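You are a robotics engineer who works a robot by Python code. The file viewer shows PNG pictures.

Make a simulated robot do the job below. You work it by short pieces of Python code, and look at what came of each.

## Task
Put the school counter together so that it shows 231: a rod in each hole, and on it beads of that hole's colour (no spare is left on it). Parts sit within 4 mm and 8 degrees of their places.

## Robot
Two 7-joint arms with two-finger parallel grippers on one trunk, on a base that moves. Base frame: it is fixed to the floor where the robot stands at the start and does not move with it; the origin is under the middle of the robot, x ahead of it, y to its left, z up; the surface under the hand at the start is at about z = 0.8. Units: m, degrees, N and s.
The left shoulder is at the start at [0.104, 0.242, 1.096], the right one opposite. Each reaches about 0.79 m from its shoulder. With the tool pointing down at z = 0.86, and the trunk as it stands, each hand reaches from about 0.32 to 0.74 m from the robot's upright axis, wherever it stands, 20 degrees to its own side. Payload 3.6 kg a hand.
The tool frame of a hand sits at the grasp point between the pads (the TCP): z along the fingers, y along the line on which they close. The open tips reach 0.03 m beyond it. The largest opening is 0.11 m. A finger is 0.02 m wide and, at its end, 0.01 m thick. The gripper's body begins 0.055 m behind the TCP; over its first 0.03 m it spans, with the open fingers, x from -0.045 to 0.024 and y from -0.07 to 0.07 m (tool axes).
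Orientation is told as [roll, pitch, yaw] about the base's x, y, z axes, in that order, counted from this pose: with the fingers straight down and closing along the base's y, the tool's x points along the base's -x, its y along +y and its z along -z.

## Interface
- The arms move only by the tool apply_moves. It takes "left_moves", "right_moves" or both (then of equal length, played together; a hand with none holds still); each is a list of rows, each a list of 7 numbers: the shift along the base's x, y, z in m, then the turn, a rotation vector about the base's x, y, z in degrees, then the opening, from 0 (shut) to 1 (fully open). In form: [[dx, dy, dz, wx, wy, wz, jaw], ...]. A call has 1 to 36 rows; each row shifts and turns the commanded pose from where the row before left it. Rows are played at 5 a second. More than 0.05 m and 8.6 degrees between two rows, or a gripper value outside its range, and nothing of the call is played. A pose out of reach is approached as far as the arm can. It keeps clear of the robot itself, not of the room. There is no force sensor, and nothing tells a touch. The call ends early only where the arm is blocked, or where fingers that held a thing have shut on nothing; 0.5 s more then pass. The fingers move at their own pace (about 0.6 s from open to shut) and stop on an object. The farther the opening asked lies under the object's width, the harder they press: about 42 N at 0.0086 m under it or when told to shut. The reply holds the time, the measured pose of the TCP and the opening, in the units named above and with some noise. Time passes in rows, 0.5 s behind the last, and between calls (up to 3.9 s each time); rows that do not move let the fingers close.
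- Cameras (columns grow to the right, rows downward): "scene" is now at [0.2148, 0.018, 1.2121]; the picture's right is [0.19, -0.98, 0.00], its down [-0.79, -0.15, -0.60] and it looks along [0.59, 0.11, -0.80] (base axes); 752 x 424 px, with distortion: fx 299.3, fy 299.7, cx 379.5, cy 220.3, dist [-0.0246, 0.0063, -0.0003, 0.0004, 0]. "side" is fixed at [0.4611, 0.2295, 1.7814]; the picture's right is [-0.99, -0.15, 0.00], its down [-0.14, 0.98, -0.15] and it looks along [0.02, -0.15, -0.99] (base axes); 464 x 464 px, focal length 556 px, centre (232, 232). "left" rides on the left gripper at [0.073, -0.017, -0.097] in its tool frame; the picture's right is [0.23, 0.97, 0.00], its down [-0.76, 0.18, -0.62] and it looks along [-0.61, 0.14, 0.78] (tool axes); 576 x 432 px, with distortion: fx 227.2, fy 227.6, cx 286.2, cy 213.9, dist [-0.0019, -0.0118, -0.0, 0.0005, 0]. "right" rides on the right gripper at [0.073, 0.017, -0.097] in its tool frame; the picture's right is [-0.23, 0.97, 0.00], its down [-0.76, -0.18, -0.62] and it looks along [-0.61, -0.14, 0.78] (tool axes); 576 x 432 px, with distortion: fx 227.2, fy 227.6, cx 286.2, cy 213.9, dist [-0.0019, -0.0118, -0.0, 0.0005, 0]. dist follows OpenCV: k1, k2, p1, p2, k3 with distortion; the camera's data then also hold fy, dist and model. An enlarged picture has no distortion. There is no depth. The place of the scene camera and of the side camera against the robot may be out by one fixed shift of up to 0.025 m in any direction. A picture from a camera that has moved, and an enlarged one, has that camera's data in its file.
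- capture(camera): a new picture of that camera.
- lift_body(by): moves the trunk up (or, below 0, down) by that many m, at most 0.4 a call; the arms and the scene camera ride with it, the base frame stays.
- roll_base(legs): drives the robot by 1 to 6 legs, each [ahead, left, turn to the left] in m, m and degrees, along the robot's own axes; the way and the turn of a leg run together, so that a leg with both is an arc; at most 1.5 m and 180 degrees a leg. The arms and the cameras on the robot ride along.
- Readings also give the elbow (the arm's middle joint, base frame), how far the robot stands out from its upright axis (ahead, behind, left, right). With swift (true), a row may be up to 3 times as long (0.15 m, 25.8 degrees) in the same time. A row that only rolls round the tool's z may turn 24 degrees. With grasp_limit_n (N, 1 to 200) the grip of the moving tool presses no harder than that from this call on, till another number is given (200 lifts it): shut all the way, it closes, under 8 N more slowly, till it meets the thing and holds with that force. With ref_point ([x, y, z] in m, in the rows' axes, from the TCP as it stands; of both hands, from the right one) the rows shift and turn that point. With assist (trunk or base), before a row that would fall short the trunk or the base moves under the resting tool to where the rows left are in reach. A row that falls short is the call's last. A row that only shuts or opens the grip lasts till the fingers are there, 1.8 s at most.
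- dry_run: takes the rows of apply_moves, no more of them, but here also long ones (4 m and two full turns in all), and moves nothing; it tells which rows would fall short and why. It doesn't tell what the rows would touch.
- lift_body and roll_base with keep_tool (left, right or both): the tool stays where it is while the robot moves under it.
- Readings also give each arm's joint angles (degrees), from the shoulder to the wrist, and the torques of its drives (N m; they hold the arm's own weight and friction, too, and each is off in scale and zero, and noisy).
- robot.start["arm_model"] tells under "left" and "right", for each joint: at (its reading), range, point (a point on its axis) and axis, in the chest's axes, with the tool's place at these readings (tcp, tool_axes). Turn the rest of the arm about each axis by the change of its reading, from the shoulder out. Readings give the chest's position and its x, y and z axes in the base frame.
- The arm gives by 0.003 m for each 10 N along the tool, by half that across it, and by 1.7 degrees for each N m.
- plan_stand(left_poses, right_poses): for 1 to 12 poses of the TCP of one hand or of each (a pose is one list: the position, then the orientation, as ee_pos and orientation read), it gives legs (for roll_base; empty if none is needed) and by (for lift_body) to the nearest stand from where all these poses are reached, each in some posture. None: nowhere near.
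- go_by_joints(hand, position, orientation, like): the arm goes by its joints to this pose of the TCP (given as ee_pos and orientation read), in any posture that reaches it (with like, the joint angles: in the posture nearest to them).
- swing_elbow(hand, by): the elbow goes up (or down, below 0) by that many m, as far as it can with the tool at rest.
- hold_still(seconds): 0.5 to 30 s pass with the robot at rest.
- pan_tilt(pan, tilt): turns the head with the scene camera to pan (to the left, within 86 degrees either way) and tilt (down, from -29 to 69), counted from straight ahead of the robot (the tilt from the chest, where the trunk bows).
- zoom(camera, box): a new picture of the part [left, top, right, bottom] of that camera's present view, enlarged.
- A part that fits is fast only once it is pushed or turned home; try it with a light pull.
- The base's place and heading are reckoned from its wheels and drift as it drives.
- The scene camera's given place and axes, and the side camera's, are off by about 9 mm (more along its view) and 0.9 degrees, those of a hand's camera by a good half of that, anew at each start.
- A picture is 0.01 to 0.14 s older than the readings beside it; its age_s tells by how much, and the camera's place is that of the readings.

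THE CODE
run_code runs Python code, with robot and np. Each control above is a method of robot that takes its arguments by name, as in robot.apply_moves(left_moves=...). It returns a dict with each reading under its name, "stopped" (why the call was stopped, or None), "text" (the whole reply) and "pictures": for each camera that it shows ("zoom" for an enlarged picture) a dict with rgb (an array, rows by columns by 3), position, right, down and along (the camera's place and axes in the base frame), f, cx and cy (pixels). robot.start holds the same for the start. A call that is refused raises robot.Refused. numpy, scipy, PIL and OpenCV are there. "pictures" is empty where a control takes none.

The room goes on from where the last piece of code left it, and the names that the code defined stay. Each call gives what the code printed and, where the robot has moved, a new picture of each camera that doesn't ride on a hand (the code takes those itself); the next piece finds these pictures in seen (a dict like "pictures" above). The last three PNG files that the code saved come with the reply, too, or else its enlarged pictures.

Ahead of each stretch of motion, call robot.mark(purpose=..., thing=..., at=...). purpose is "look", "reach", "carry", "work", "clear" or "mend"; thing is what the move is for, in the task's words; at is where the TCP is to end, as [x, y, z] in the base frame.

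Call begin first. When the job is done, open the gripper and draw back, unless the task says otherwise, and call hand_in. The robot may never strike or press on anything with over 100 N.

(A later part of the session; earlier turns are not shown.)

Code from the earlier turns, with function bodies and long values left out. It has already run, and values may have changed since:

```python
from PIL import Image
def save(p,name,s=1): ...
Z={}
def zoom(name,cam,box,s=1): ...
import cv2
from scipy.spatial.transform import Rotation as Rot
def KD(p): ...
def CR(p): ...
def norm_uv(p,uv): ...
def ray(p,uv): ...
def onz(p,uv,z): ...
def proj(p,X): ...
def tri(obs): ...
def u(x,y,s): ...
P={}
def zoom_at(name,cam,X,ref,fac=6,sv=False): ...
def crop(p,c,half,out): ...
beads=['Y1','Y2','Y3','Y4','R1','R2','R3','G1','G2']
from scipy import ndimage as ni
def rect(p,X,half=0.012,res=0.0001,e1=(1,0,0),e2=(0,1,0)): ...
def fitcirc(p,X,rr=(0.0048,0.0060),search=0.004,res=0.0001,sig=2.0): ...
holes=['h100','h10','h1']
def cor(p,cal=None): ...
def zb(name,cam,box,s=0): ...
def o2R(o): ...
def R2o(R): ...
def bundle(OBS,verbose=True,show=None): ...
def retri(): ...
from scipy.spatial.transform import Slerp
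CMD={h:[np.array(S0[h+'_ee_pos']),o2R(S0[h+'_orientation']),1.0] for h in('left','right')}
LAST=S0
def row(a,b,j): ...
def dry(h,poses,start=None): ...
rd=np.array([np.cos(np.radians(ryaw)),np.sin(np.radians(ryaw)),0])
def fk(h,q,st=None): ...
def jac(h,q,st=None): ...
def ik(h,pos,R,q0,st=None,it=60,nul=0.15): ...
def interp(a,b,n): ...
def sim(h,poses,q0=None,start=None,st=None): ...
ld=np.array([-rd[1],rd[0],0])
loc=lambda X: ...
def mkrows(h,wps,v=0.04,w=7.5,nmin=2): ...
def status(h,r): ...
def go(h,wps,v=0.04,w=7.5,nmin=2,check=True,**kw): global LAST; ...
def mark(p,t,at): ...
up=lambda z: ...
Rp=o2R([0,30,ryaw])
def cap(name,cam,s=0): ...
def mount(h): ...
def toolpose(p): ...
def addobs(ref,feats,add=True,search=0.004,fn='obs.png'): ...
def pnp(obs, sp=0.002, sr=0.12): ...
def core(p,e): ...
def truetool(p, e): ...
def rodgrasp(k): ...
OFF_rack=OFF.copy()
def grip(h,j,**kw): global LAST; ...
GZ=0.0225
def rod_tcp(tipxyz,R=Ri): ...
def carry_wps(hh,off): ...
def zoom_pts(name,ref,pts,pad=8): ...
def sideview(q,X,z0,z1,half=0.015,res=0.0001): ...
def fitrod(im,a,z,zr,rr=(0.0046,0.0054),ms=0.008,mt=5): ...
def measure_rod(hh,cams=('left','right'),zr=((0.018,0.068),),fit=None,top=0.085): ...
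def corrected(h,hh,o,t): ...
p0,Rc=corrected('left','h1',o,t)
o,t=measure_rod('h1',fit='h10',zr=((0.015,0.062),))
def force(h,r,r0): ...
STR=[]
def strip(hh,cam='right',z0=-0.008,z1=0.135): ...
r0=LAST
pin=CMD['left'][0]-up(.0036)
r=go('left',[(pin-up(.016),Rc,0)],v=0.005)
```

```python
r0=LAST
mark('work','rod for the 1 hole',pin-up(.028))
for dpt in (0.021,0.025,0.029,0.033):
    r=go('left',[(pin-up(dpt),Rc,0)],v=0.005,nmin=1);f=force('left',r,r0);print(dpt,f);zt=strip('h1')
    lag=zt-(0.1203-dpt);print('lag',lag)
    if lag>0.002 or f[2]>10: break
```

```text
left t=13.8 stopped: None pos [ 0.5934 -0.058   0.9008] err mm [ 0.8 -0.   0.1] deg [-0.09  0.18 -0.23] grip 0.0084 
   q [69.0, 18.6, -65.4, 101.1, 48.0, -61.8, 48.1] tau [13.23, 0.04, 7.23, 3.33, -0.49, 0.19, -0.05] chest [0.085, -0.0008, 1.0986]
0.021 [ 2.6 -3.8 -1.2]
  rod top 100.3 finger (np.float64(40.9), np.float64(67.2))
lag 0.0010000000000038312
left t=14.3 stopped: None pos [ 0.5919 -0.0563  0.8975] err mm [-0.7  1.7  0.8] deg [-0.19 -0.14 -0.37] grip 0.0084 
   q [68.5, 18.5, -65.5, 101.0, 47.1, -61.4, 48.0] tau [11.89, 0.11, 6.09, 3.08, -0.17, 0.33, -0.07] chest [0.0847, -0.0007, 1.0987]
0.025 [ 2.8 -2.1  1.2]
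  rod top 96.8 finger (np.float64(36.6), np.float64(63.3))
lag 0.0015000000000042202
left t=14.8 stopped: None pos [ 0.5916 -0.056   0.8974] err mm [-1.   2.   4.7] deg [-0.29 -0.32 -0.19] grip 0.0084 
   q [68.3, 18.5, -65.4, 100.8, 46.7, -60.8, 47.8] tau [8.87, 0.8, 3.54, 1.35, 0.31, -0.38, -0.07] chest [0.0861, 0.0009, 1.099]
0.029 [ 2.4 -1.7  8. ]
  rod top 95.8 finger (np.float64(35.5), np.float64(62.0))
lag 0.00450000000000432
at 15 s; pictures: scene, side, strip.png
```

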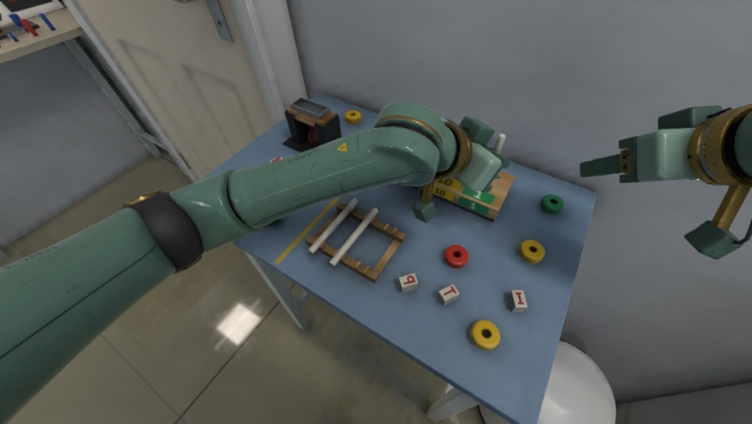

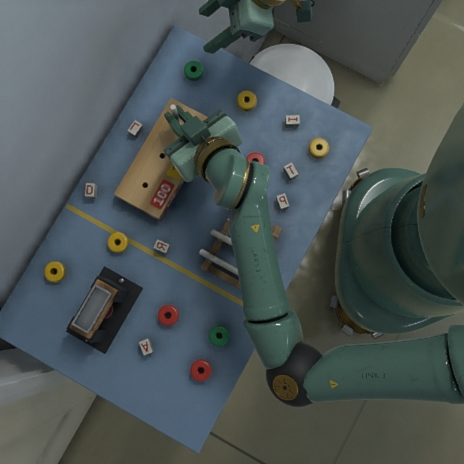

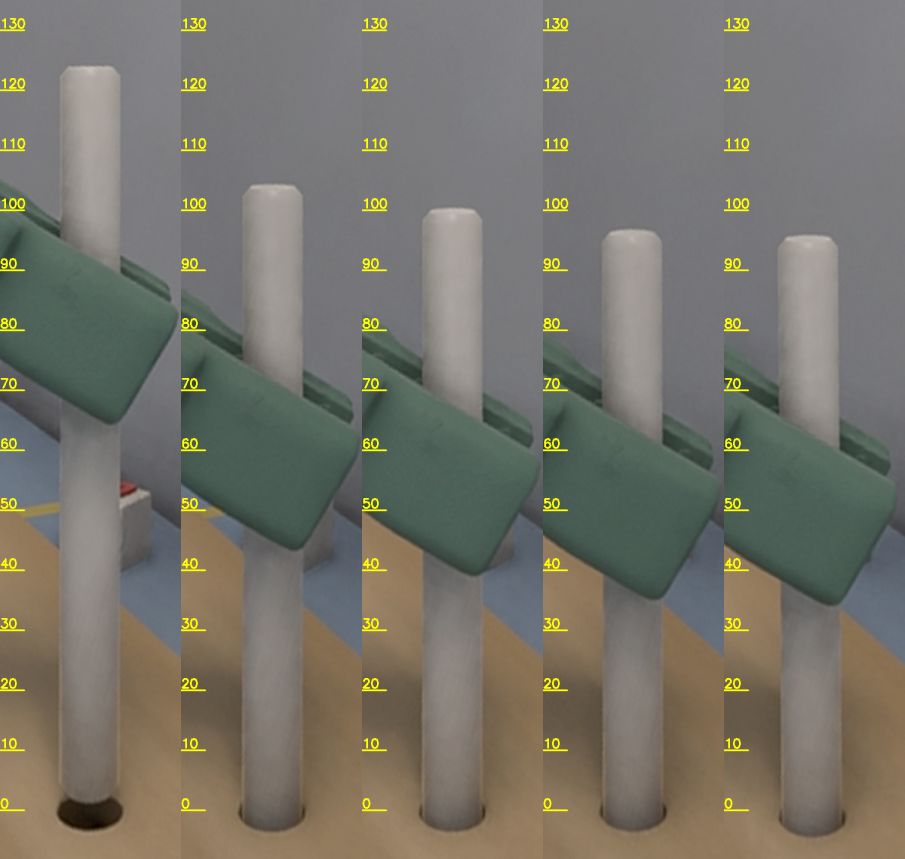

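```python
def strip(hh,cam='right',z0=-0.008,z1=0.135,ref='G1'):
    cap('cur',cam);q=cor(zoom_pts('st','cur',[P[hh]+up(z0),P[hh]+up(z1)]))
    im,a,z,e1=sideview(q,P[hh].copy(),z0,z1);v=np.clip(255*(im/255.)**.7,0,255).astype(np.uint8)
    col=ni.gaussian_filter1d(im[:,135:165].astype(float).mean(1),2,axis=0)
    gr=(col[:,1]-col[:,0])/col[:,1];isg=(gr>0.12)&(z>0.02)
    g=np.linalg.norm(np.gradient(col,axis=0),axis=1);zf=z[isg].max() if isg.any() else 0.06;m=z>zf+0.012;zt=z[m][np.argmax(g[m])]
    ch=np.gradient((col[:,0]-col[:,2])/col[:,0]);m=z<0.002;zb_=z[m][np.argmax(ch[m])]
    print('  rod top %.1f, hole front rim %.1f, diff %.1f'%(zt*1000,zb_*1000,(zt-zb_)*1000),'finger below top',((zt-z[isg].min())*1000).round(1) if isg.any() else None)
    for zz in np.arange(0,z[0],.01): j=int(round((z[0]-zz)/.0001));cv2.line(v,(0,j),(40,j),(255,255,0),2);cv2.putText(v,str(int(round(zz*1000))),(0,j-4),0,.7,(255,255,0),2)
    STR.append(cv2.resize(v,None,fx=.6,fy=.6,interpolation=cv2.INTER_AREA));Image.fromarray(np.hstack(STR[-7:])).save('strip.png');return zt-zb_
strip('h1')
mark('work','rod for the 1 hole',pin-up(.035))
r=go('left',[(pin-up(.035),Rc,0)],v=0.003,nmin=1);print(force('left',r,r0));strip('h1')
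```

```text
rod top 95.8, hole front rim -3.9, diff 99.7 finger below top 60.2
left t=15.6 stopped: None pos [ 0.5913 -0.0576  0.897 ] err mm [-1.3  0.4 10.3] deg [-0.51 -0.81 -0.14] grip 0.0084 
   q [67.8, 18.5, -65.3, 101.0, 45.8, -60.4, 47.7] tau [3.05, 1.73, -1.28, -1.26, 1.36, -1.2, 0.07] chest [0.0836, 0.0006, 1.1002]
[ 2.4  0.8 20.1]
  rod top 95.7, hole front rim -3.8, diff 99.5 finger below top 60.6
at 16 s; pictures: scene, side, strip.png
```

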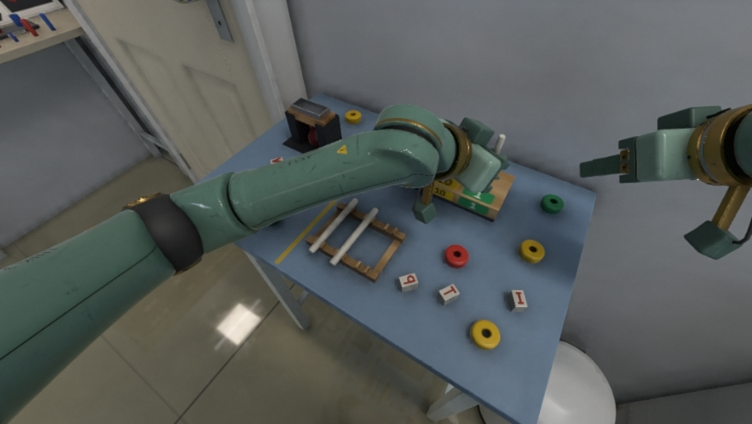

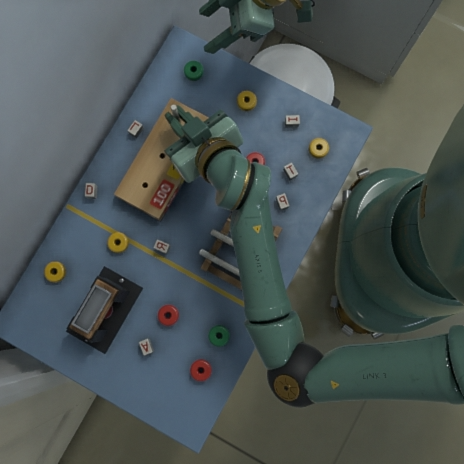

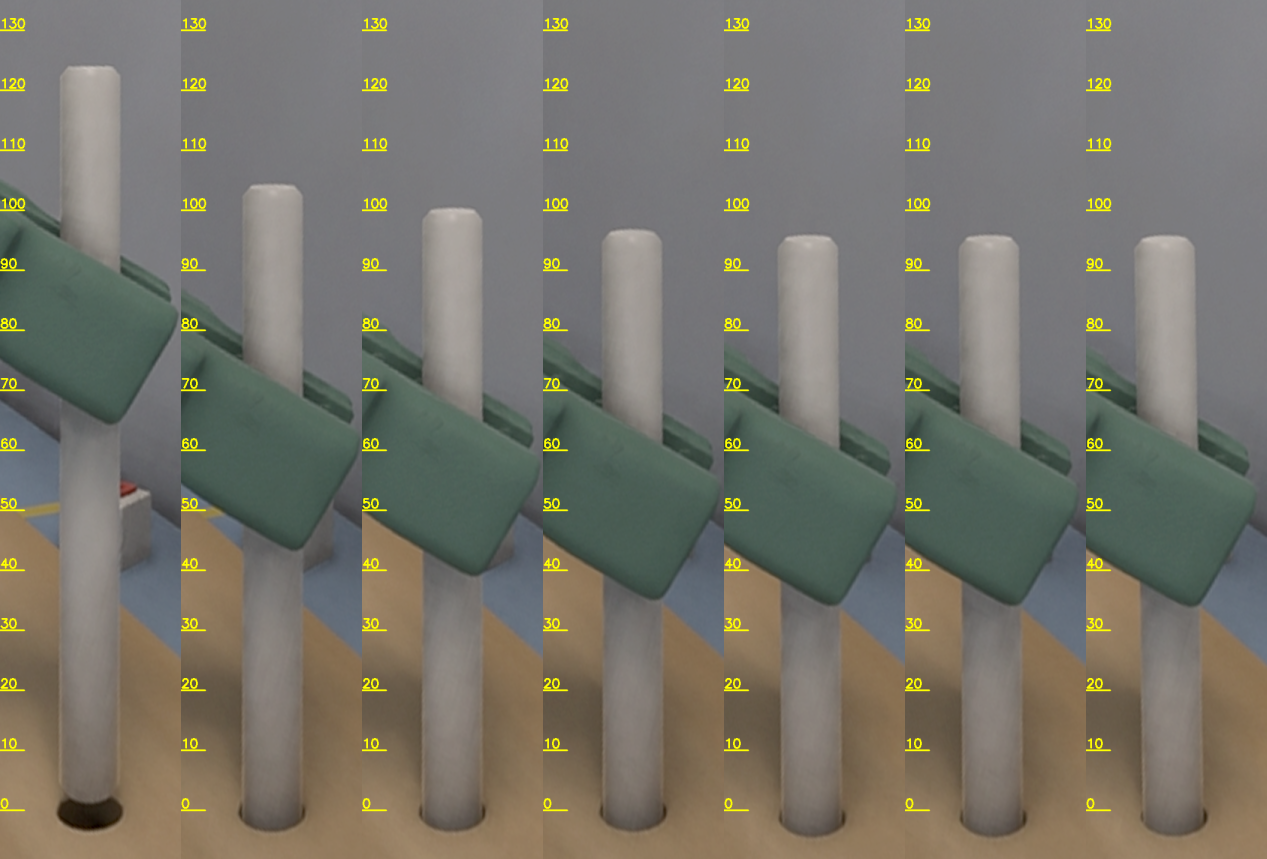

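```python
mark('work','rod for the 1 hole',pin-up(.0215))
r=go('left',[(pin-up(.0215),Rc,0)],v=0.005,nmin=1);print(force('left',r,r0));strip('h1')
ims=[]
for hh in holes:
    q=cor(Z[hh+'_side0']);im,n=rect(q,P[hh],0.008,0.00004);v=np.clip(255*(im/70.)**.6,0,255).astype(np.uint8)
    d=P[hh]-q['position'];
    for dp,c in((0.024,(0,255,255)),(0.030,(255,0,255))):
        s=-d[:2]/abs(d[2])*dp/0.00004
        for t_ in np.linspace(0,6.28,24): cv2.circle(v,(int(n+s[0]+131*np.cos(t_)),int(n+s[1]+131*np.sin(t_))),1,c,-1)
    ims.append(v)
Image.fromarray(np.hstack(ims)).save('h.png')
```

```text
left t=16.7 stopped: None pos [ 0.593  -0.0582  0.8995] err mm [ 0.4 -0.2 -0.7] deg [-0.01  0.11 -0.06] grip 0.0084 
   q [68.7, 18.4, -65.3, 101.1, 47.7, -62.0, 48.1] tau [13.62, -1.13, 7.08, 3.58, -0.39, 0.4, -0.01] chest [0.0859, 0.0002, 1.0994]
[ 2.  -1.5 -1.2]
  rod top 98.5, hole front rim -3.3, diff 101.8 finger below top 60.0
at 17 s; pictures: scene, side, strip.png, h.png
```

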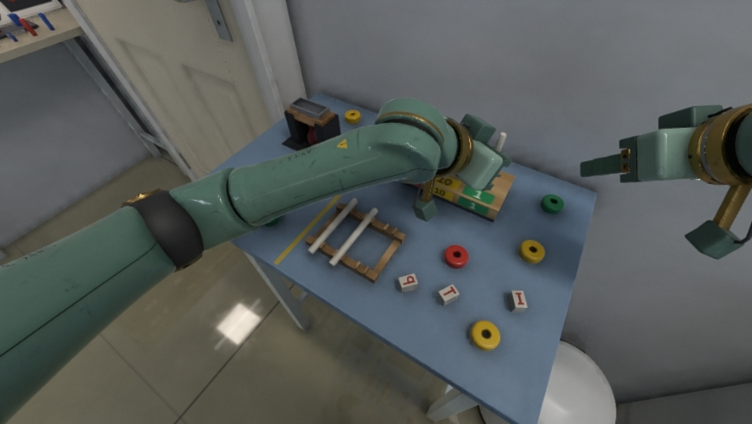

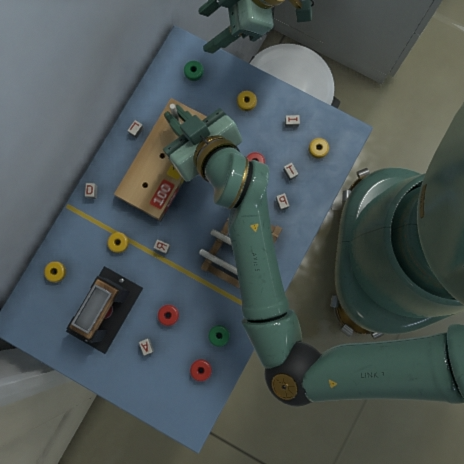

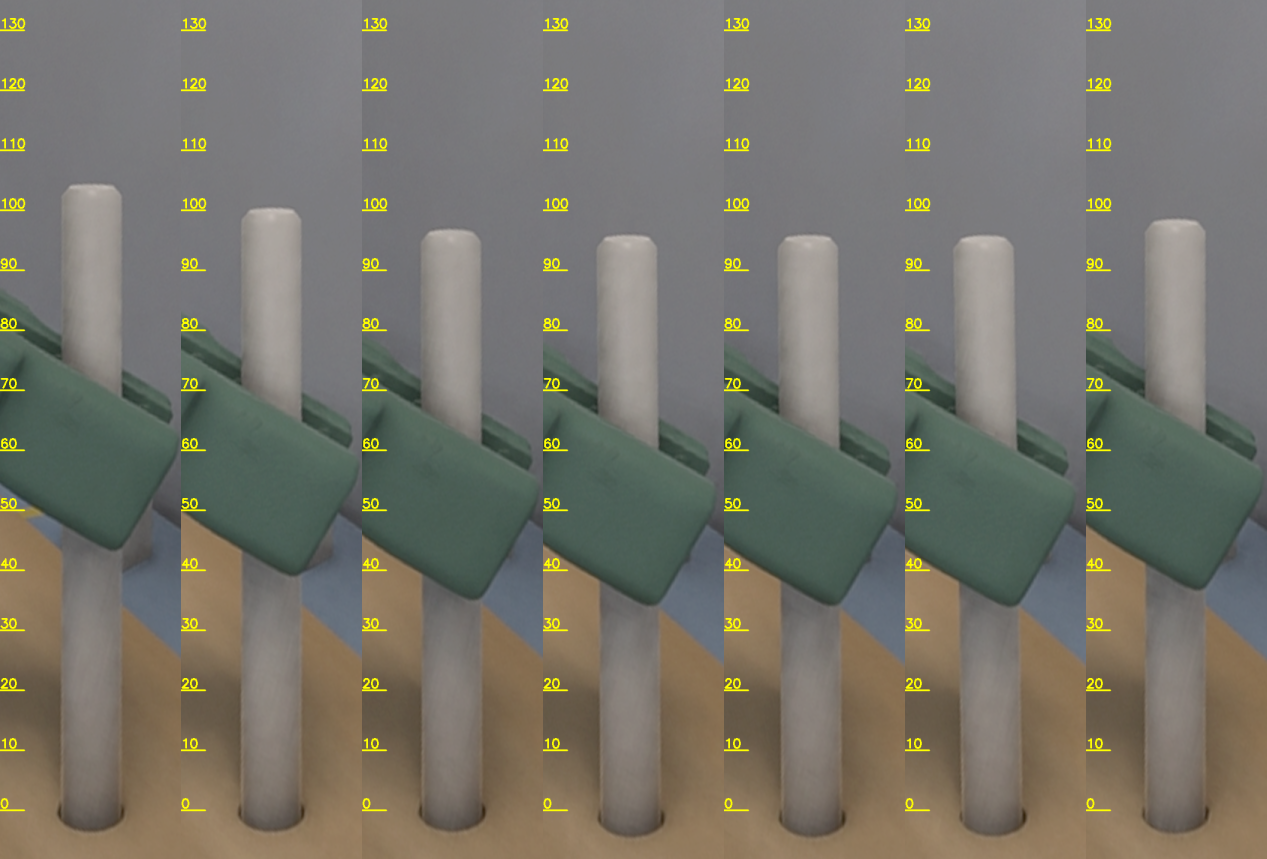

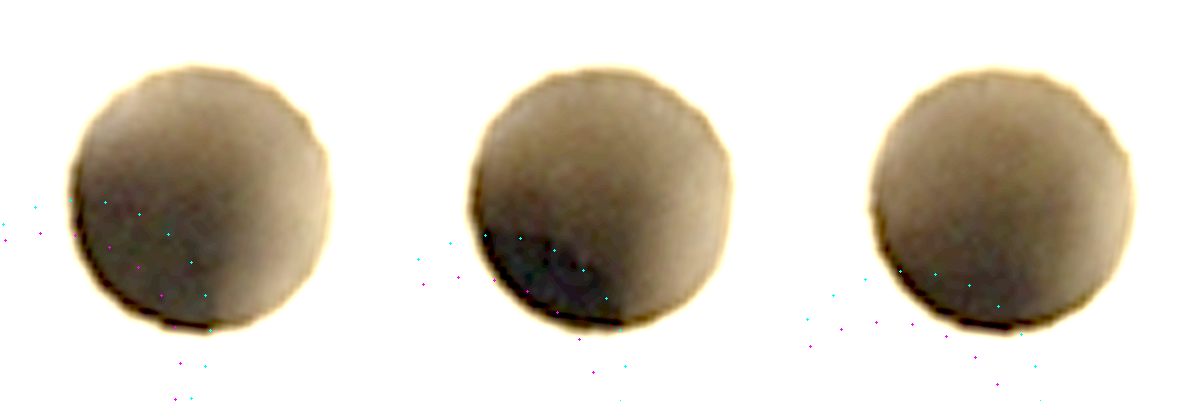

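```python
D=Rot.from_rotvec([0.7,1.1,0],degrees=True).as_matrix();Gp=pin-up(.042)+Rc[:,2]*GZ;Rd=D@Rc
mark('work','rod for the 1 hole',pin-up(.024))
r=go('left',[(pin-up(.025),Rc,0),(Gp-Rd[:,2]*GZ,Rd,0)],v=0.005,nmin=1);print(force('left',r,r0));strip('h1')
if not r['stopped']:
    r=go('left',[(pin-up(.025),Rc,0),(pin-up(.0225),Rc,0)],v=0.006,nmin=1);print(force('left',r,r0));strip('h1')
```

```text
left t=17.9 stopped: None pos [ 0.5913 -0.0562  0.8954] err mm [-1.6  1.9 15.3] deg [-1.18 -1.94 -0.15] grip 0.0085 
   q [67.6, 18.4, -65.2, 100.8, 45.8, -60.3, 47.4] tau [-1.83, 3.78, -5.6, -3.69, 2.42, -2.62, 0.13] chest [0.0833, 0.0003, 1.1006]
[ 5.7 -2.2 30.5]
  rod top 95.5, hole front rim -3.8, diff 99.3 finger below top 61.4
left t=19.2 stopped: None pos [ 0.593  -0.0584  0.8993] err mm [ 0.4 -0.4  0.1] deg [-0.26 -0.21 -0.07] grip 0.0084 
   q [68.3, 18.3, -65.0, 101.1, 47.4, -62.0, 47.9] tau [13.66, -1.12, 7.07, 3.64, -0.36, 0.41, -0.01] chest [0.0854, -0.0001, 1.1004]
[ 2.2 -1.6 -1.3]
  rod top 98.4, hole front rim -3.8, diff 102.2 finger below top 61.1
at 19 s; pictures: scene, side, strip.png
```

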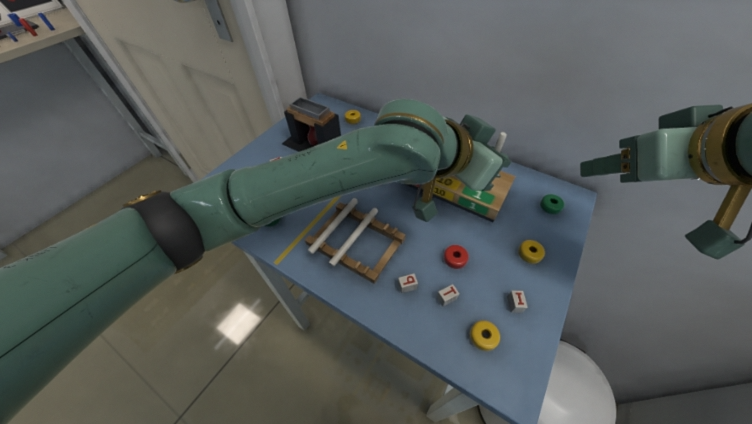

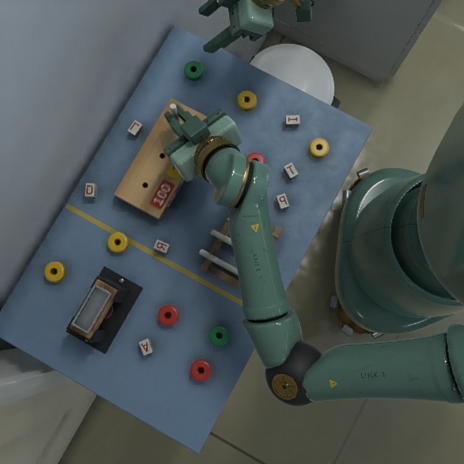

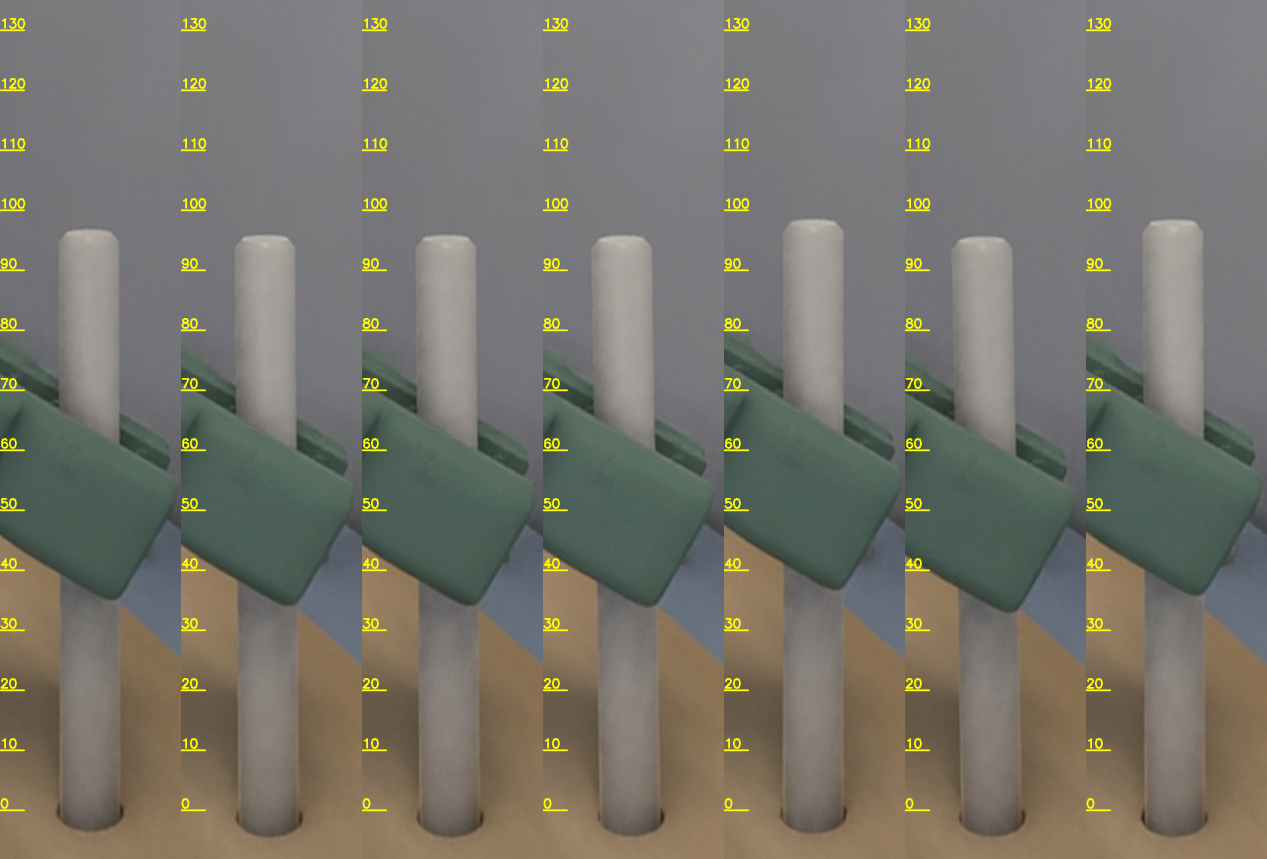

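```python
c2=(P['r2a']+P['r2b'])/2;ZT=0.7995
sd0=cor(Z['side0'])
def disc(c,r,z): return np.array([[c[0]+r*np.cos(t),c[1]+r*np.sin(t),z] for t in np.linspace(0,6.28,16)]+[[c[0],c[1],z]])
OB={}
for k,uv in dict(L=(134,128),D=(90,190),Rc=(161,247),A=(146,347),Pc=(282,201),T=(291,170),I=(292,120)).items(): OB['cube'+k]=disc(onz(sd0,uv,ZT+.02),.013,ZT+.021)
for b in beads: OB[b]=disc(P[b],.018,ZT+.015)
OB['press']=np.array([onz(sd0,uv,ZT+.09) for uv in [(98,277),(119,289),(90,341),(68,329),(94,308),(108,283),(83,303),(105,315)]])
cb=[P[k] for k in('cFR','cBR','cBL','cFL')];OB['base']=np.array([cb[0]+(cb[1]-cb[0])*a+(cb[3]-cb[0])*b for a in np.linspace(0,1,10) for b in np.linspace(0,1,21)])
def rodpts(hh): return np.vstack([disc(P[hh],.005,P[hh][2]+z)[::2] for z in np.linspace(0.004,.096,24)])
OB['rod_h1']=rodpts('h1')
for k in('r2','r3'): OB[k]=np.array([P[k+'a']+(P[k+'b']-P[k+'a'])*a+up(.005) for a in np.linspace(0,1,20)])
def boxes(h,j):
    g=j*.055;s=-1 if h=='left' else 1
    B=[(-.01,.01,g,g+.011,.005,.03),(-.01,.01,-g-.011,-g,.005,.03),(-.011,.011,g,g+.018,-.055,.005),(-.011,.011,-g-.018,-g,-.055,.005),(-.045,.024,-.07,.07,-.085,-.055),(-.055,.04,-.07,.07,-.13,-.085),(-.055,.055,-.055,.055,-.24,-.13),(.055,.105,min(s*.04,-s*.005),max(s*.04,-s*.005),-.13,-.08)]
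    return np.array(B).reshape(-1,3,2)
def clear(h,wps,skip=(),v=.04,w=7.5,held=None,lim=0.025):
    rows=mkrows(h,wps,v,w);t,R=CMD[h][:2];best={}
    for i,r_ in enumerate(rows):
      for sub in range(3):
        t=t+np.array(r_[:3])/3;R=Rot.from_rotvec(np.array(r_[3:6])/3,degrees=True).as_matrix()@R;B=boxes(h,max(r_[6],held or 0))
        for k,pts in OB.items():
            if k in skip: continue
            x=(pts-t)@R;d=np.linalg.norm(np.maximum(np.maximum(B[:,None,:,0]-x,x-B[:,None,:,1]),0),axis=2).min(1)
            if d.min()<best.get(k,(9,))[0]: best[k]=(round(float(d.min()),4),i,int(d.argmin()))
        cs=np.array([[b[0,a],b[1,c],b[2,e]] for b in B for a in(0,1) for c in(0,1) for e in(0,1)])@R.T+t
        for k,d in(('table',cs[:,2]-ZT),('wall',0.303-(cs-c2)@rd)):
            if d.min()<best.get(k,(9,))[0]: best[k]=(round(float(d.min()),4),i,int(d.argmin()//8))
    print(len(rows),'rows; close:',{k:v for k,v in best.items() if v[0]<lim});return best
mark('work','rod for the 1 hole',pin-up(.027))
r=go('left',[(pin-up(.027),Rc,0)],v=0.005,nmin=1);print(force('left',r,r0));strip('h1')
OFF_h=pin-rod_tcp(P['h1'],Rc);print('OFF_h',OFF_h)
def back_wps(k):
    a=CMD['left'];p1=a[0]-a[1][:,2]*0.03;g=rodgrasp(k)+OFF_rack+up(.03);G0=p1+a[1][:,2]*GZ;G1=g+Rp[:,2]*GZ
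    R=Slerp([0,1],Rot.from_matrix([a[1],Rp]))(.6).as_matrix();G=G0+(G1-G0)*.7;G[2]=G0[2]+(G1[2]-G0[2])*.4
    return [(p1,a[1],.26,.025),(G-R[:,2]*GZ,R,.26),(g,Rp,.26)]
W=back_wps('r2');mark('clear','rod for the 1 hole',W[0][0]);grip('left',.26);strip('h1')
b=clear('left',W)
```

```text
left t=19.5 stopped: None pos [ 0.5924 -0.0588  0.8973] err mm [-0.2 -0.8  2.6] deg [-0.22 -0.24  0.01] grip 0.0084 
   q [68.1, 18.3, -65.1, 100.8, 47.0, -61.5, 47.7] tau [11.58, -0.23, 5.82, 2.74, -0.21, 0.33, -0.08] chest [0.0851, 0.0, 1.1005]
[ 1.4 -0.6  2.3]
  rod top 96.0, hole front rim -3.8, diff 99.8 finger below top 61.0
OFF_h [ 0.0029 -0.0013  0.0015]
left t=20.1 stopped: None pos [ 0.5931 -0.058   0.8946] err mm [ 0.5 -0.  -0.1] deg [-0.19 -0.14 -0.17] grip 0.0283 
   q [67.8, 18.3, -65.1, 100.8, 46.6, -61.1, 47.6] tau [13.57, -1.02, 6.86, 3.28, -0.29, 0.56, -0.08] chest [0.0854, -0.0001, 1.1005]
  rod top 95.9, hole front rim -3.9, diff 99.8 finger below top 68.2
18 rows; close: {'rod_h1': (0.0084, 0, 1), 'r2': (0.0178, 17, 1), 'r3': (0.0182, 17, 0)}
at 20 s; pictures: scene, side, strip.png
```

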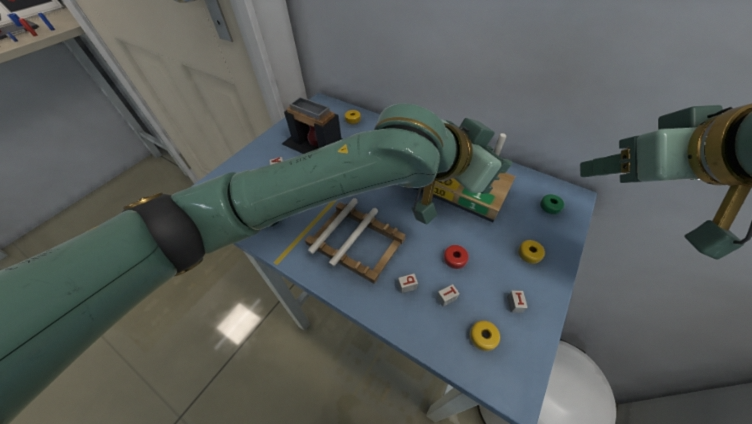

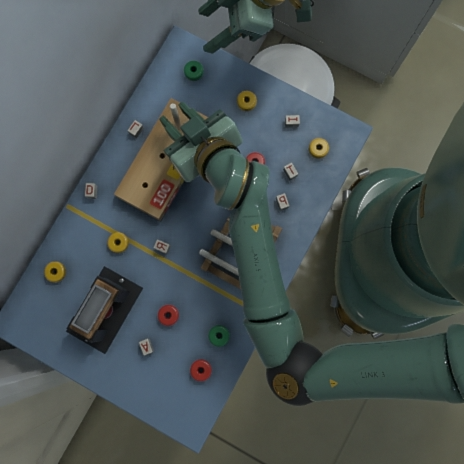

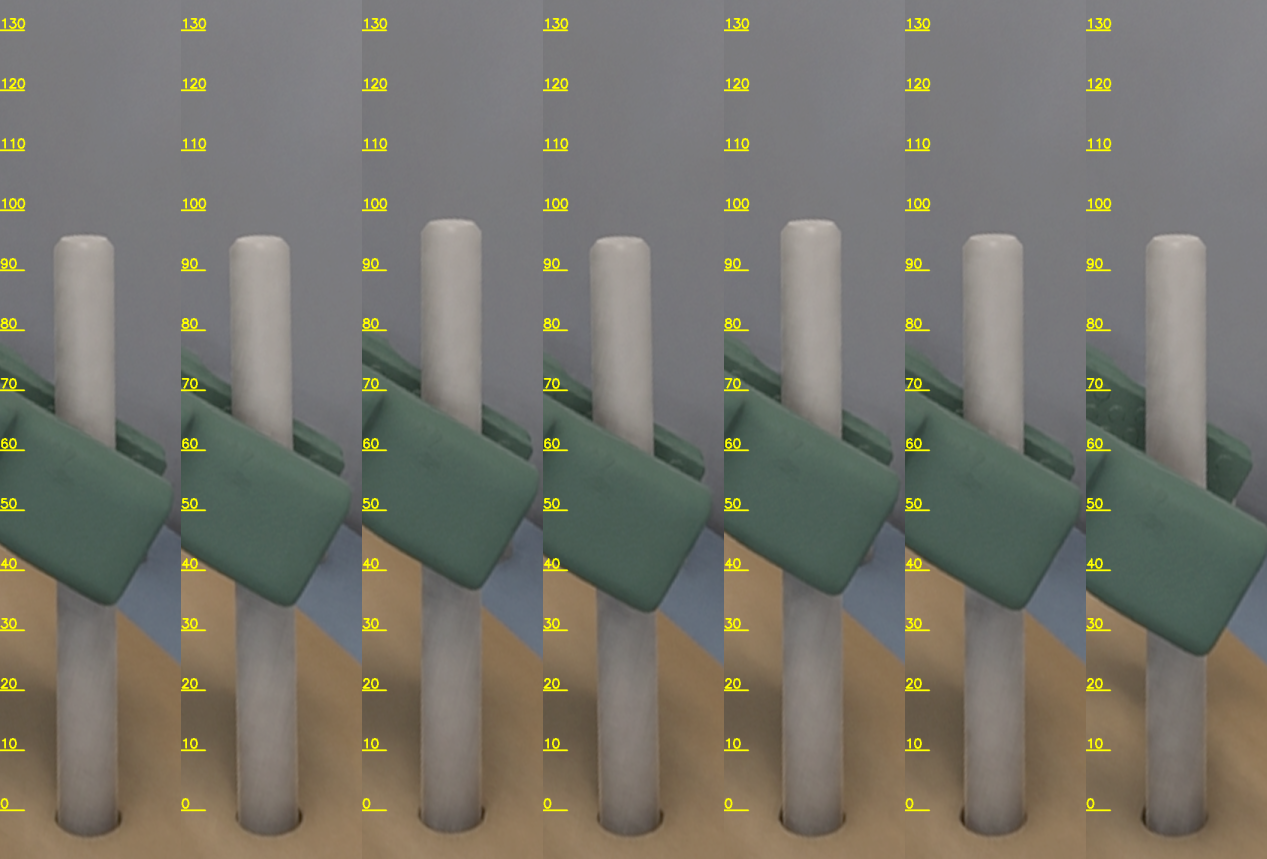

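```python
mark('reach','rod for the 10 hole',rodgrasp('r2'))
go('left',W)
def locate(cam,feats,search=0.006):
    cap('cur',cam);obs=[];vs=[]
    for b in feats:
        p=zoom_at('tmp',cam,P[b],cor(Z['cur']));C,r,s,v=fitcirc(cor(p),P[b],rr=(.0052,.0058),search=search);vs.append(v)
        if s>0.45: obs.append((P[b],p,proj(cor(p),C)[0],0.7))
        else: print('weak',b,s)
    Image.fromarray(np.hstack(vs)).save('loc.png')
    e=pnp(obs);t,R=truetool(Z['cur'],e);print('true',t,R2o(R).round(2),'cmd-true mm',((CMD[cam][0]-t)*1000).round(1));return e,t,R
e,t,R=locate('left',['Y1','R1','G2','R3','R2'])
def rod_lateral(k,e):
    c=(P[k+'a']+P[k+'b'])/2;q=core(zoom_pts('tmp','cur',[P[k+'a'],P[k+'b']],pad=15),e)
    a=np.arange(-.015,.01505,.0001);z=np.arange(.07,-.02,-.0001);A,B=np.meshgrid(a,z);Wd=c+A[...,None]*ld-B[...,None]*rd
    uv=proj(q,Wd.reshape(-1,3)).reshape(A.shape+(2,)).astype(np.float32);im=cv2.remap(np.ascontiguousarray(q['rgb']).astype(np.uint8),uv[...,0],uv[...,1],cv2.INTER_CUBIC)
    x,tt,r,v=fitrod(im,a,z,((0.0,0.028),(0.048,0.057)),ms=.004,mt=3);Image.fromarray(v).save('m.png');print('rod lateral %.2f mm, angle %.2f, r %.2f'%(x*1000,np.degrees(tt),r*1000));return x-tt*0.016,-np.degrees(tt)
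dx,dyaw=rod_lateral('r2',e)
```

```text
left t=24.2 stopped: None pos [0.4935 0.1162 0.8672] err mm [-0.4 -0.7  0.6] deg [-0.24  0.09 -0.03] grip 0.0283 
   q [101.3, 18.1, -98.2, 76.9, 156.4, -131.7, 86.5] tau [16.03, 0.09, 6.67, -0.44, 0.32, -0.1, -0.02] chest [0.0855, 0.0001, 1.1005]
weak Y1 0.0
pnp left [-1.13  0.18 -0.78] [-0.02 -0.   -0.06] res [ 0.   0.   0.1 -0.4  0.   0.4 -0.2 -0.1]
true [0.4927 0.1164 0.8676] [ -0.19  29.93 -21.4 ] cmd-true mm [ 1.2  0.5 -1. ]
rod lateral 0.92 mm, angle 0.00, r 5.08
at 24 s; pictures: scene, side, loc.png, m.png
```

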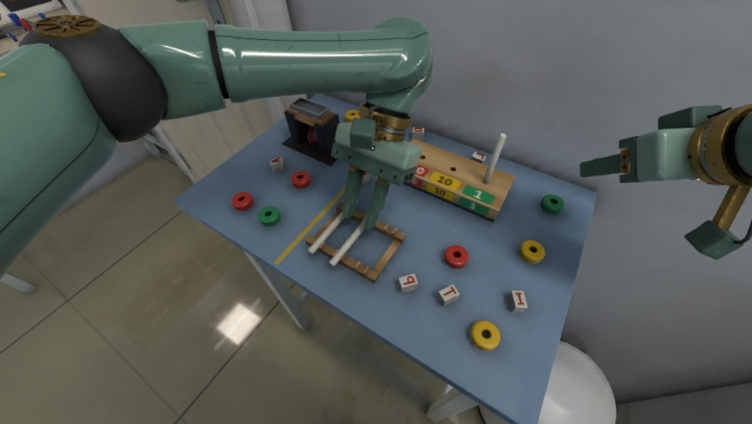

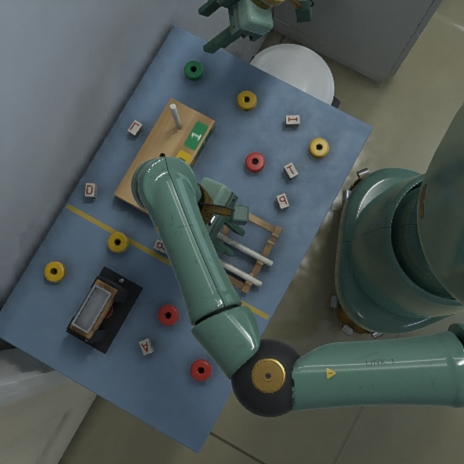

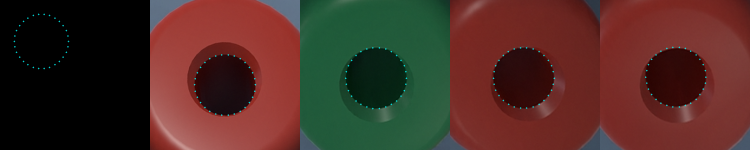

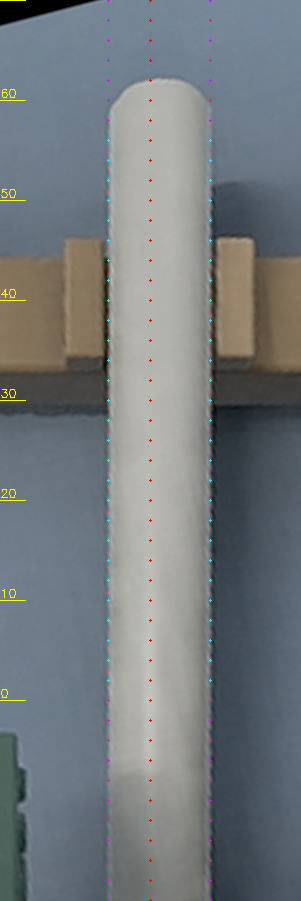

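```python
g=rodgrasp('r2')+(dx-.0002)*ld+(CMD['left'][0]-t);OFF_rack=g-rodgrasp('r2')
mark('reach','rod for the 10 hole',g)
go('left',[(g,Rp,0.24)],v=0.012);r=grip('left',0);del OB['r2']
assert 0.006<r['left_grip_width']<0.011
Ri=Rc
def carry_wps(hh,off):
    g=CMD['left'][0];G0=g+Rp[:,2]*GZ;end=rod_tcp(P[hh]+up(0.008),Ri)+off;G1=end+Ri[:,2]*GZ
    s=Slerp([0,1],Rot.from_matrix([Rp,Ri]));W=[(g+up(0.025),Rp,0,0.025)]
    for f,fx,z in ((0.35,0.25,G1[2]-0.005),(0.8,0.8,G1[2]+0.016)):
        R=s(f).as_matrix();G=G0+(G1-G0)*fx;G[2]=z;W.append((G-R[:,2]*GZ,R,0))
    return W+[(end,Ri,0,0.015)]
W=carry_wps('h10',OFF_h);b=clear('left',W,held=.1)
assert b['rod_h1'][0]>0.015
mark('carry','rod for the 10 hole',W[-1][0]-up(.032));go('left',W)
o,t=measure_rod('h10',zr=((0.02,0.064),))
```

```text
left t=25.4 stopped: None pos [0.4925 0.1169 0.8362] err mm [-0.5  0.1 -0.2] deg [-0.16  0.06 -0.28] grip 0.0256 
   q [97.1, 17.4, -97.7, 75.2, 151.1, -129.5, 84.1] tau [15.61, 0.91, 6.8, 0.41, 0.27, -0.02, -0.05] chest [0.0855, -0.0001, 1.1005]
left t=26.0 stopped: None pos [0.4926 0.1174 0.8365] err mm [-0.4  0.6  0.1] deg [-0.16  0.06 -0.28] grip 0.0086 
   q [97.2, 17.4, -97.7, 75.1, 151.2, -129.5, 84.0] tau [14.94, 0.04, 6.5, -0.16, 0.16, 0.03, -0.08] chest [0.0853, -0.0001, 1.1005]
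18 rows; close: {'r3': (0.0165, 0, 2), 'table': (0.0088, 0, 0)}
left t=30.0 stopped: None pos [ 0.6145 -0.0019  0.9311] err mm [ 0.2 -0.   1.4] deg [ 0.06  0.18 -0.16] grip 0.0086 
   q [68.2, 24.1, -56.6, 102.7, 58.7, -64.2, 38.3] tau [13.23, 0.12, 6.91, 3.18, -0.26, 0.63, -0.07] chest [0.0856, -0.0001, 1.1002]
left hole shift [ 3.2 -0.5  0. ] r 5.45 s 0.77 | rod off -0.36 mm lean 0.06 deg r 5.00 [-0.6237 -0.7817]
right hole shift [-1.8 -1.7  0. ] r 5.33 s 0.62 | rod off 0.25 mm lean 0.75 deg r 5.04 [ 0.7556 -0.655 ]
offset at hole mm [0.432  0.1213] lean deg [ 0.5474 -0.5135]
at 30 s; pictures: scene, side, m.png
```

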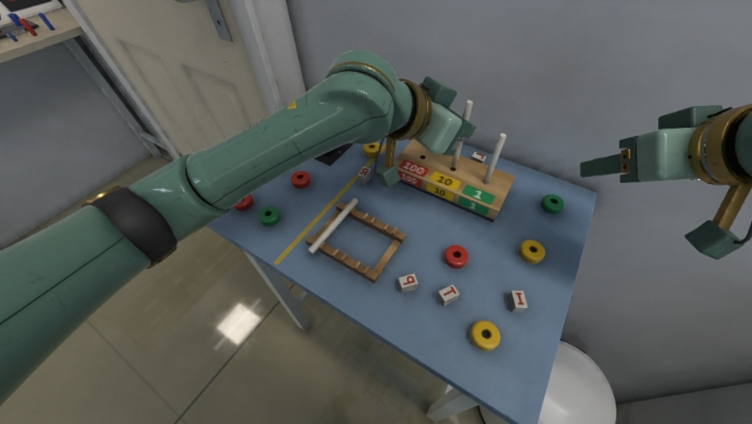

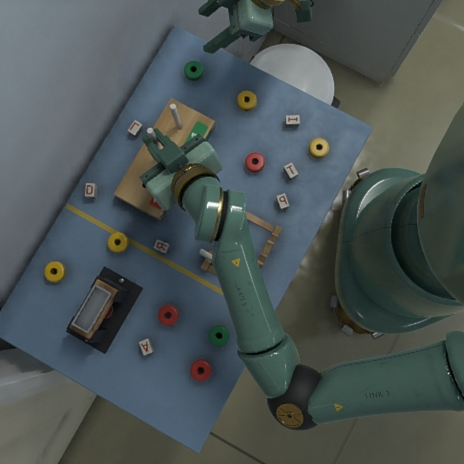

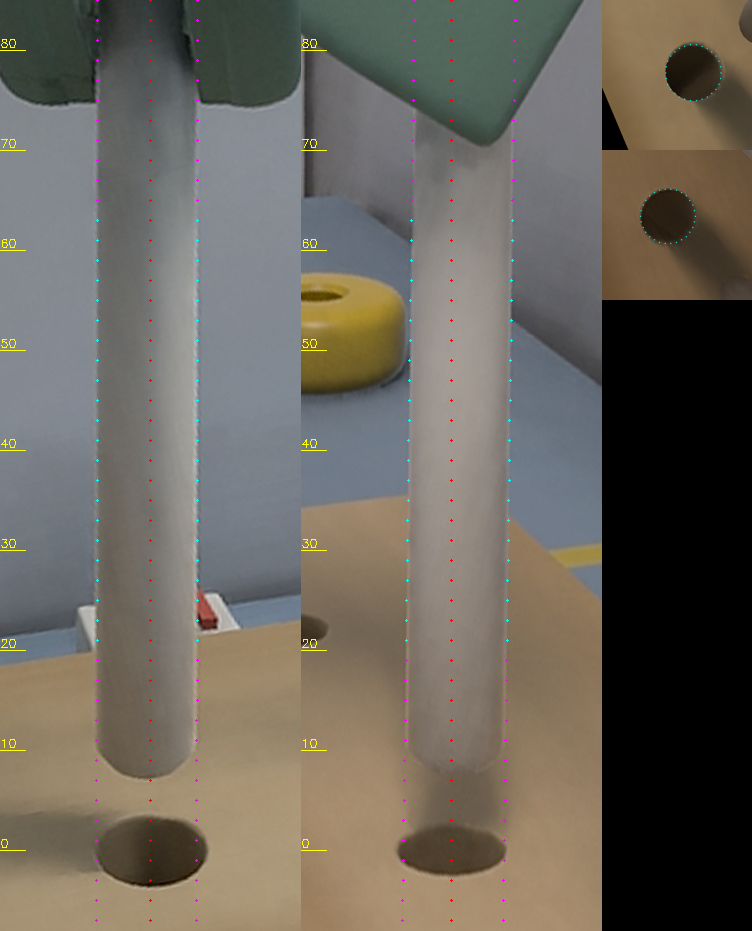

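```python
def insert(hh,o,t,hgt,name):
    global Rc,pin
    r0=LAST;p0,Rc=corrected('left',hh,o,t);pin=p0-up(hgt)
    mark('work',name,pin-up(.024))
    r=go('left',[(pin+up(.003),Rc,0,.004),(pin-up(.003),Rc,0,.004),(pin-up(.0285),Rc,0,.006)]);print(force('left',r,r0));return strip(hh)
insert('h10',o,t,.0094,'rod for the 10 hole')
```

```text
left t=31.8 stopped: None pos [ 0.6124 -0.0017  0.8981] err mm [-0.5 -0.6  6.5] deg [-0.07 -0.33 -0.24] grip 0.0086 
   q [63.6, 24.4, -57.1, 101.7, 53.1, -58.2, 35.4] tau [9.21, 1.16, 2.94, 1.79, 0.45, -0.59, 0.04] chest [0.085, -0.001, 1.0998]
[ 4.2 -1.8  8.1]
  rod top 96.4, hole front rim -2.3, diff 98.7 finger below top 59.7
at 32 s; pictures: scene, side, strip.png
```

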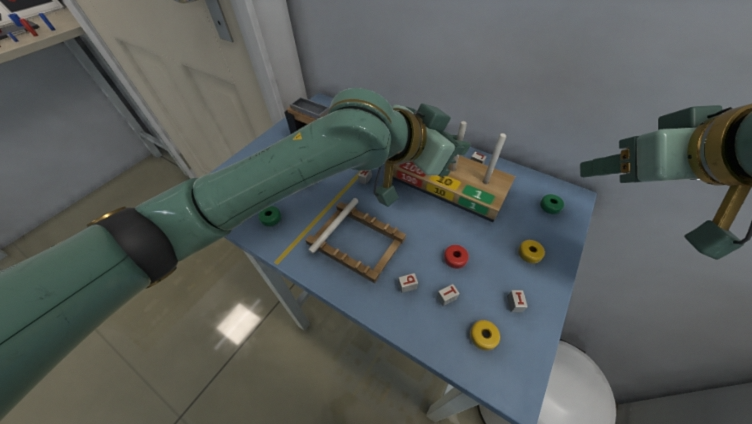

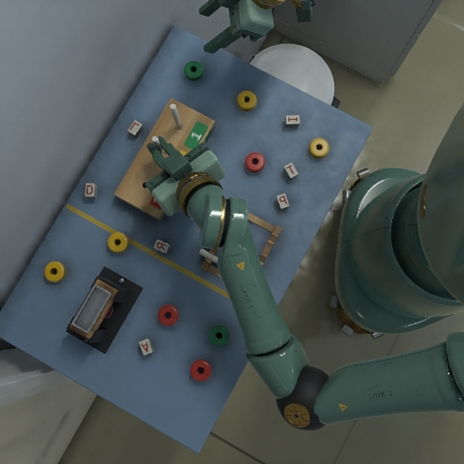

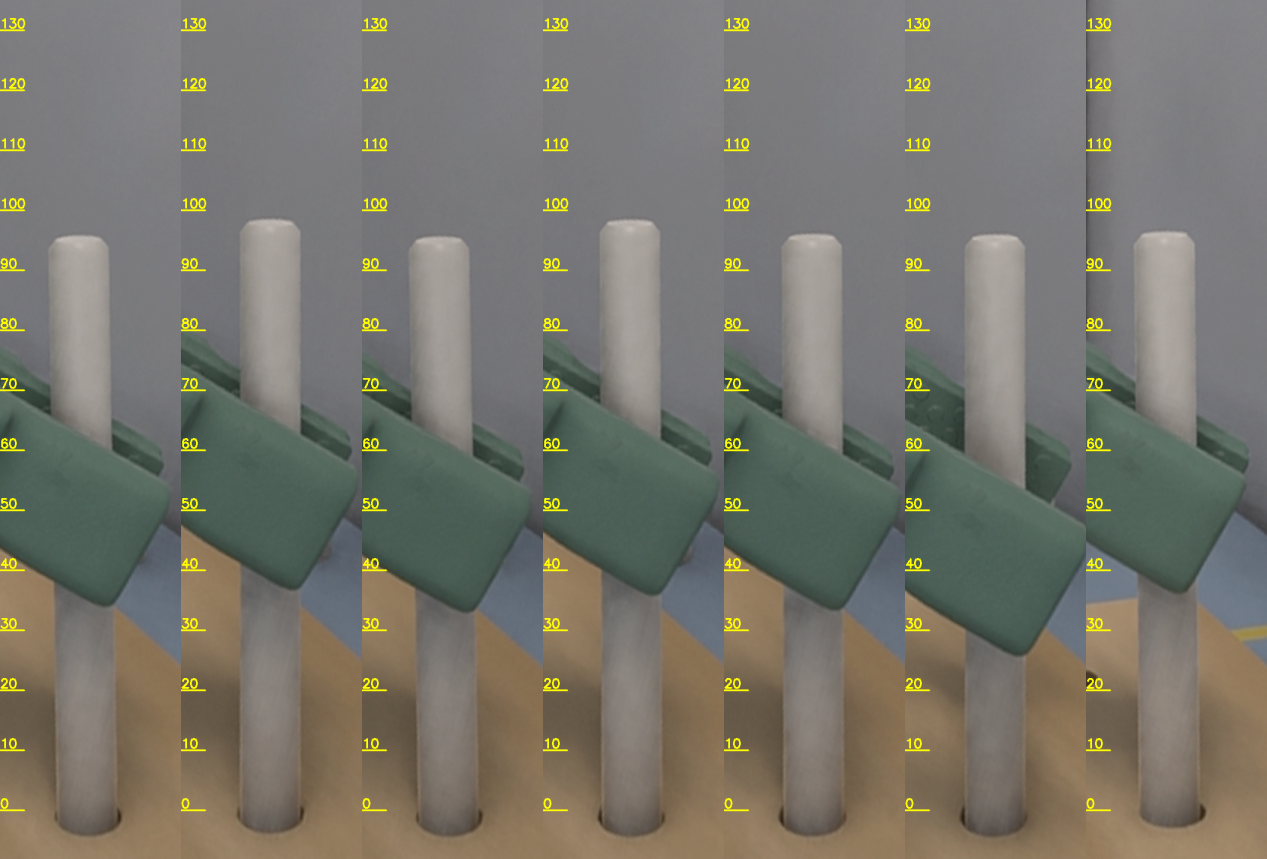

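```python
OB['rod_h10']=rodpts('h10');OFF_h=pin-rod_tcp(P['h10'],Rc);print(OFF_h)
mark('clear','rod for the 10 hole',CMD['left'][0]-Rc[:,2]*.03);grip('left',.26)
W=back_wps('r3');b=clear('left',W);assert min(v[0] for v in b.values())>0.005
mark('reach','rod for the 100 hole',rodgrasp('r3'));go('left',W)
e,t,R=locate('left',['R1','G2','R3','R2']);dx,dyaw=rod_lateral('r3',e)
```

```text
[ 0.0017 -0.0006  0.0002]
left t=32.4 stopped: None pos [ 0.6132 -0.0013  0.8925] err mm [ 0.3 -0.2  0.9] deg [-0.13  0.16 -0.13] grip 0.0283 
   q [63.4, 24.3, -57.2, 101.3, 53.2, -57.9, 35.2] tau [12.78, -0.13, 6.38, 3.4, -0.3, 0.67, -0.09] chest [0.0852, 0.0001, 1.1002]
18 rows; close: {'r3': (0.018, 17, 1), 'rod_h10': (0.0088, 0, 1)}
left t=36.5 stopped: None pos [0.5089 0.1551 0.867 ] err mm [1.5 0.9 0.6] deg [ 0.01 -0.22 -0.13] grip 0.0283 
   q [101.1, 22.0, -97.8, 75.5, 156.1, -134.7, 83.6] tau [16.17, 0.37, 6.6, -0.03, 0.22, -0.01, -0.03] chest [0.0855, 0.0002, 1.1002]
weak R1 0.19438711011923762
pnp left [-1.55  0.05 -1.37] [-0.02 -0.03 -0.05] res [ 0.  -0.1  0.1  0.2 -0.2 -0.1]
true [0.5084 0.1541 0.8675] [  0.15  29.89 -21.09] cmd-true mm [-1.   0.2 -1.1]
rod lateral 0.68 mm, angle 0.00, r 5.08
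at 36 s; pictures: scene, side, loc.png, m.png
```

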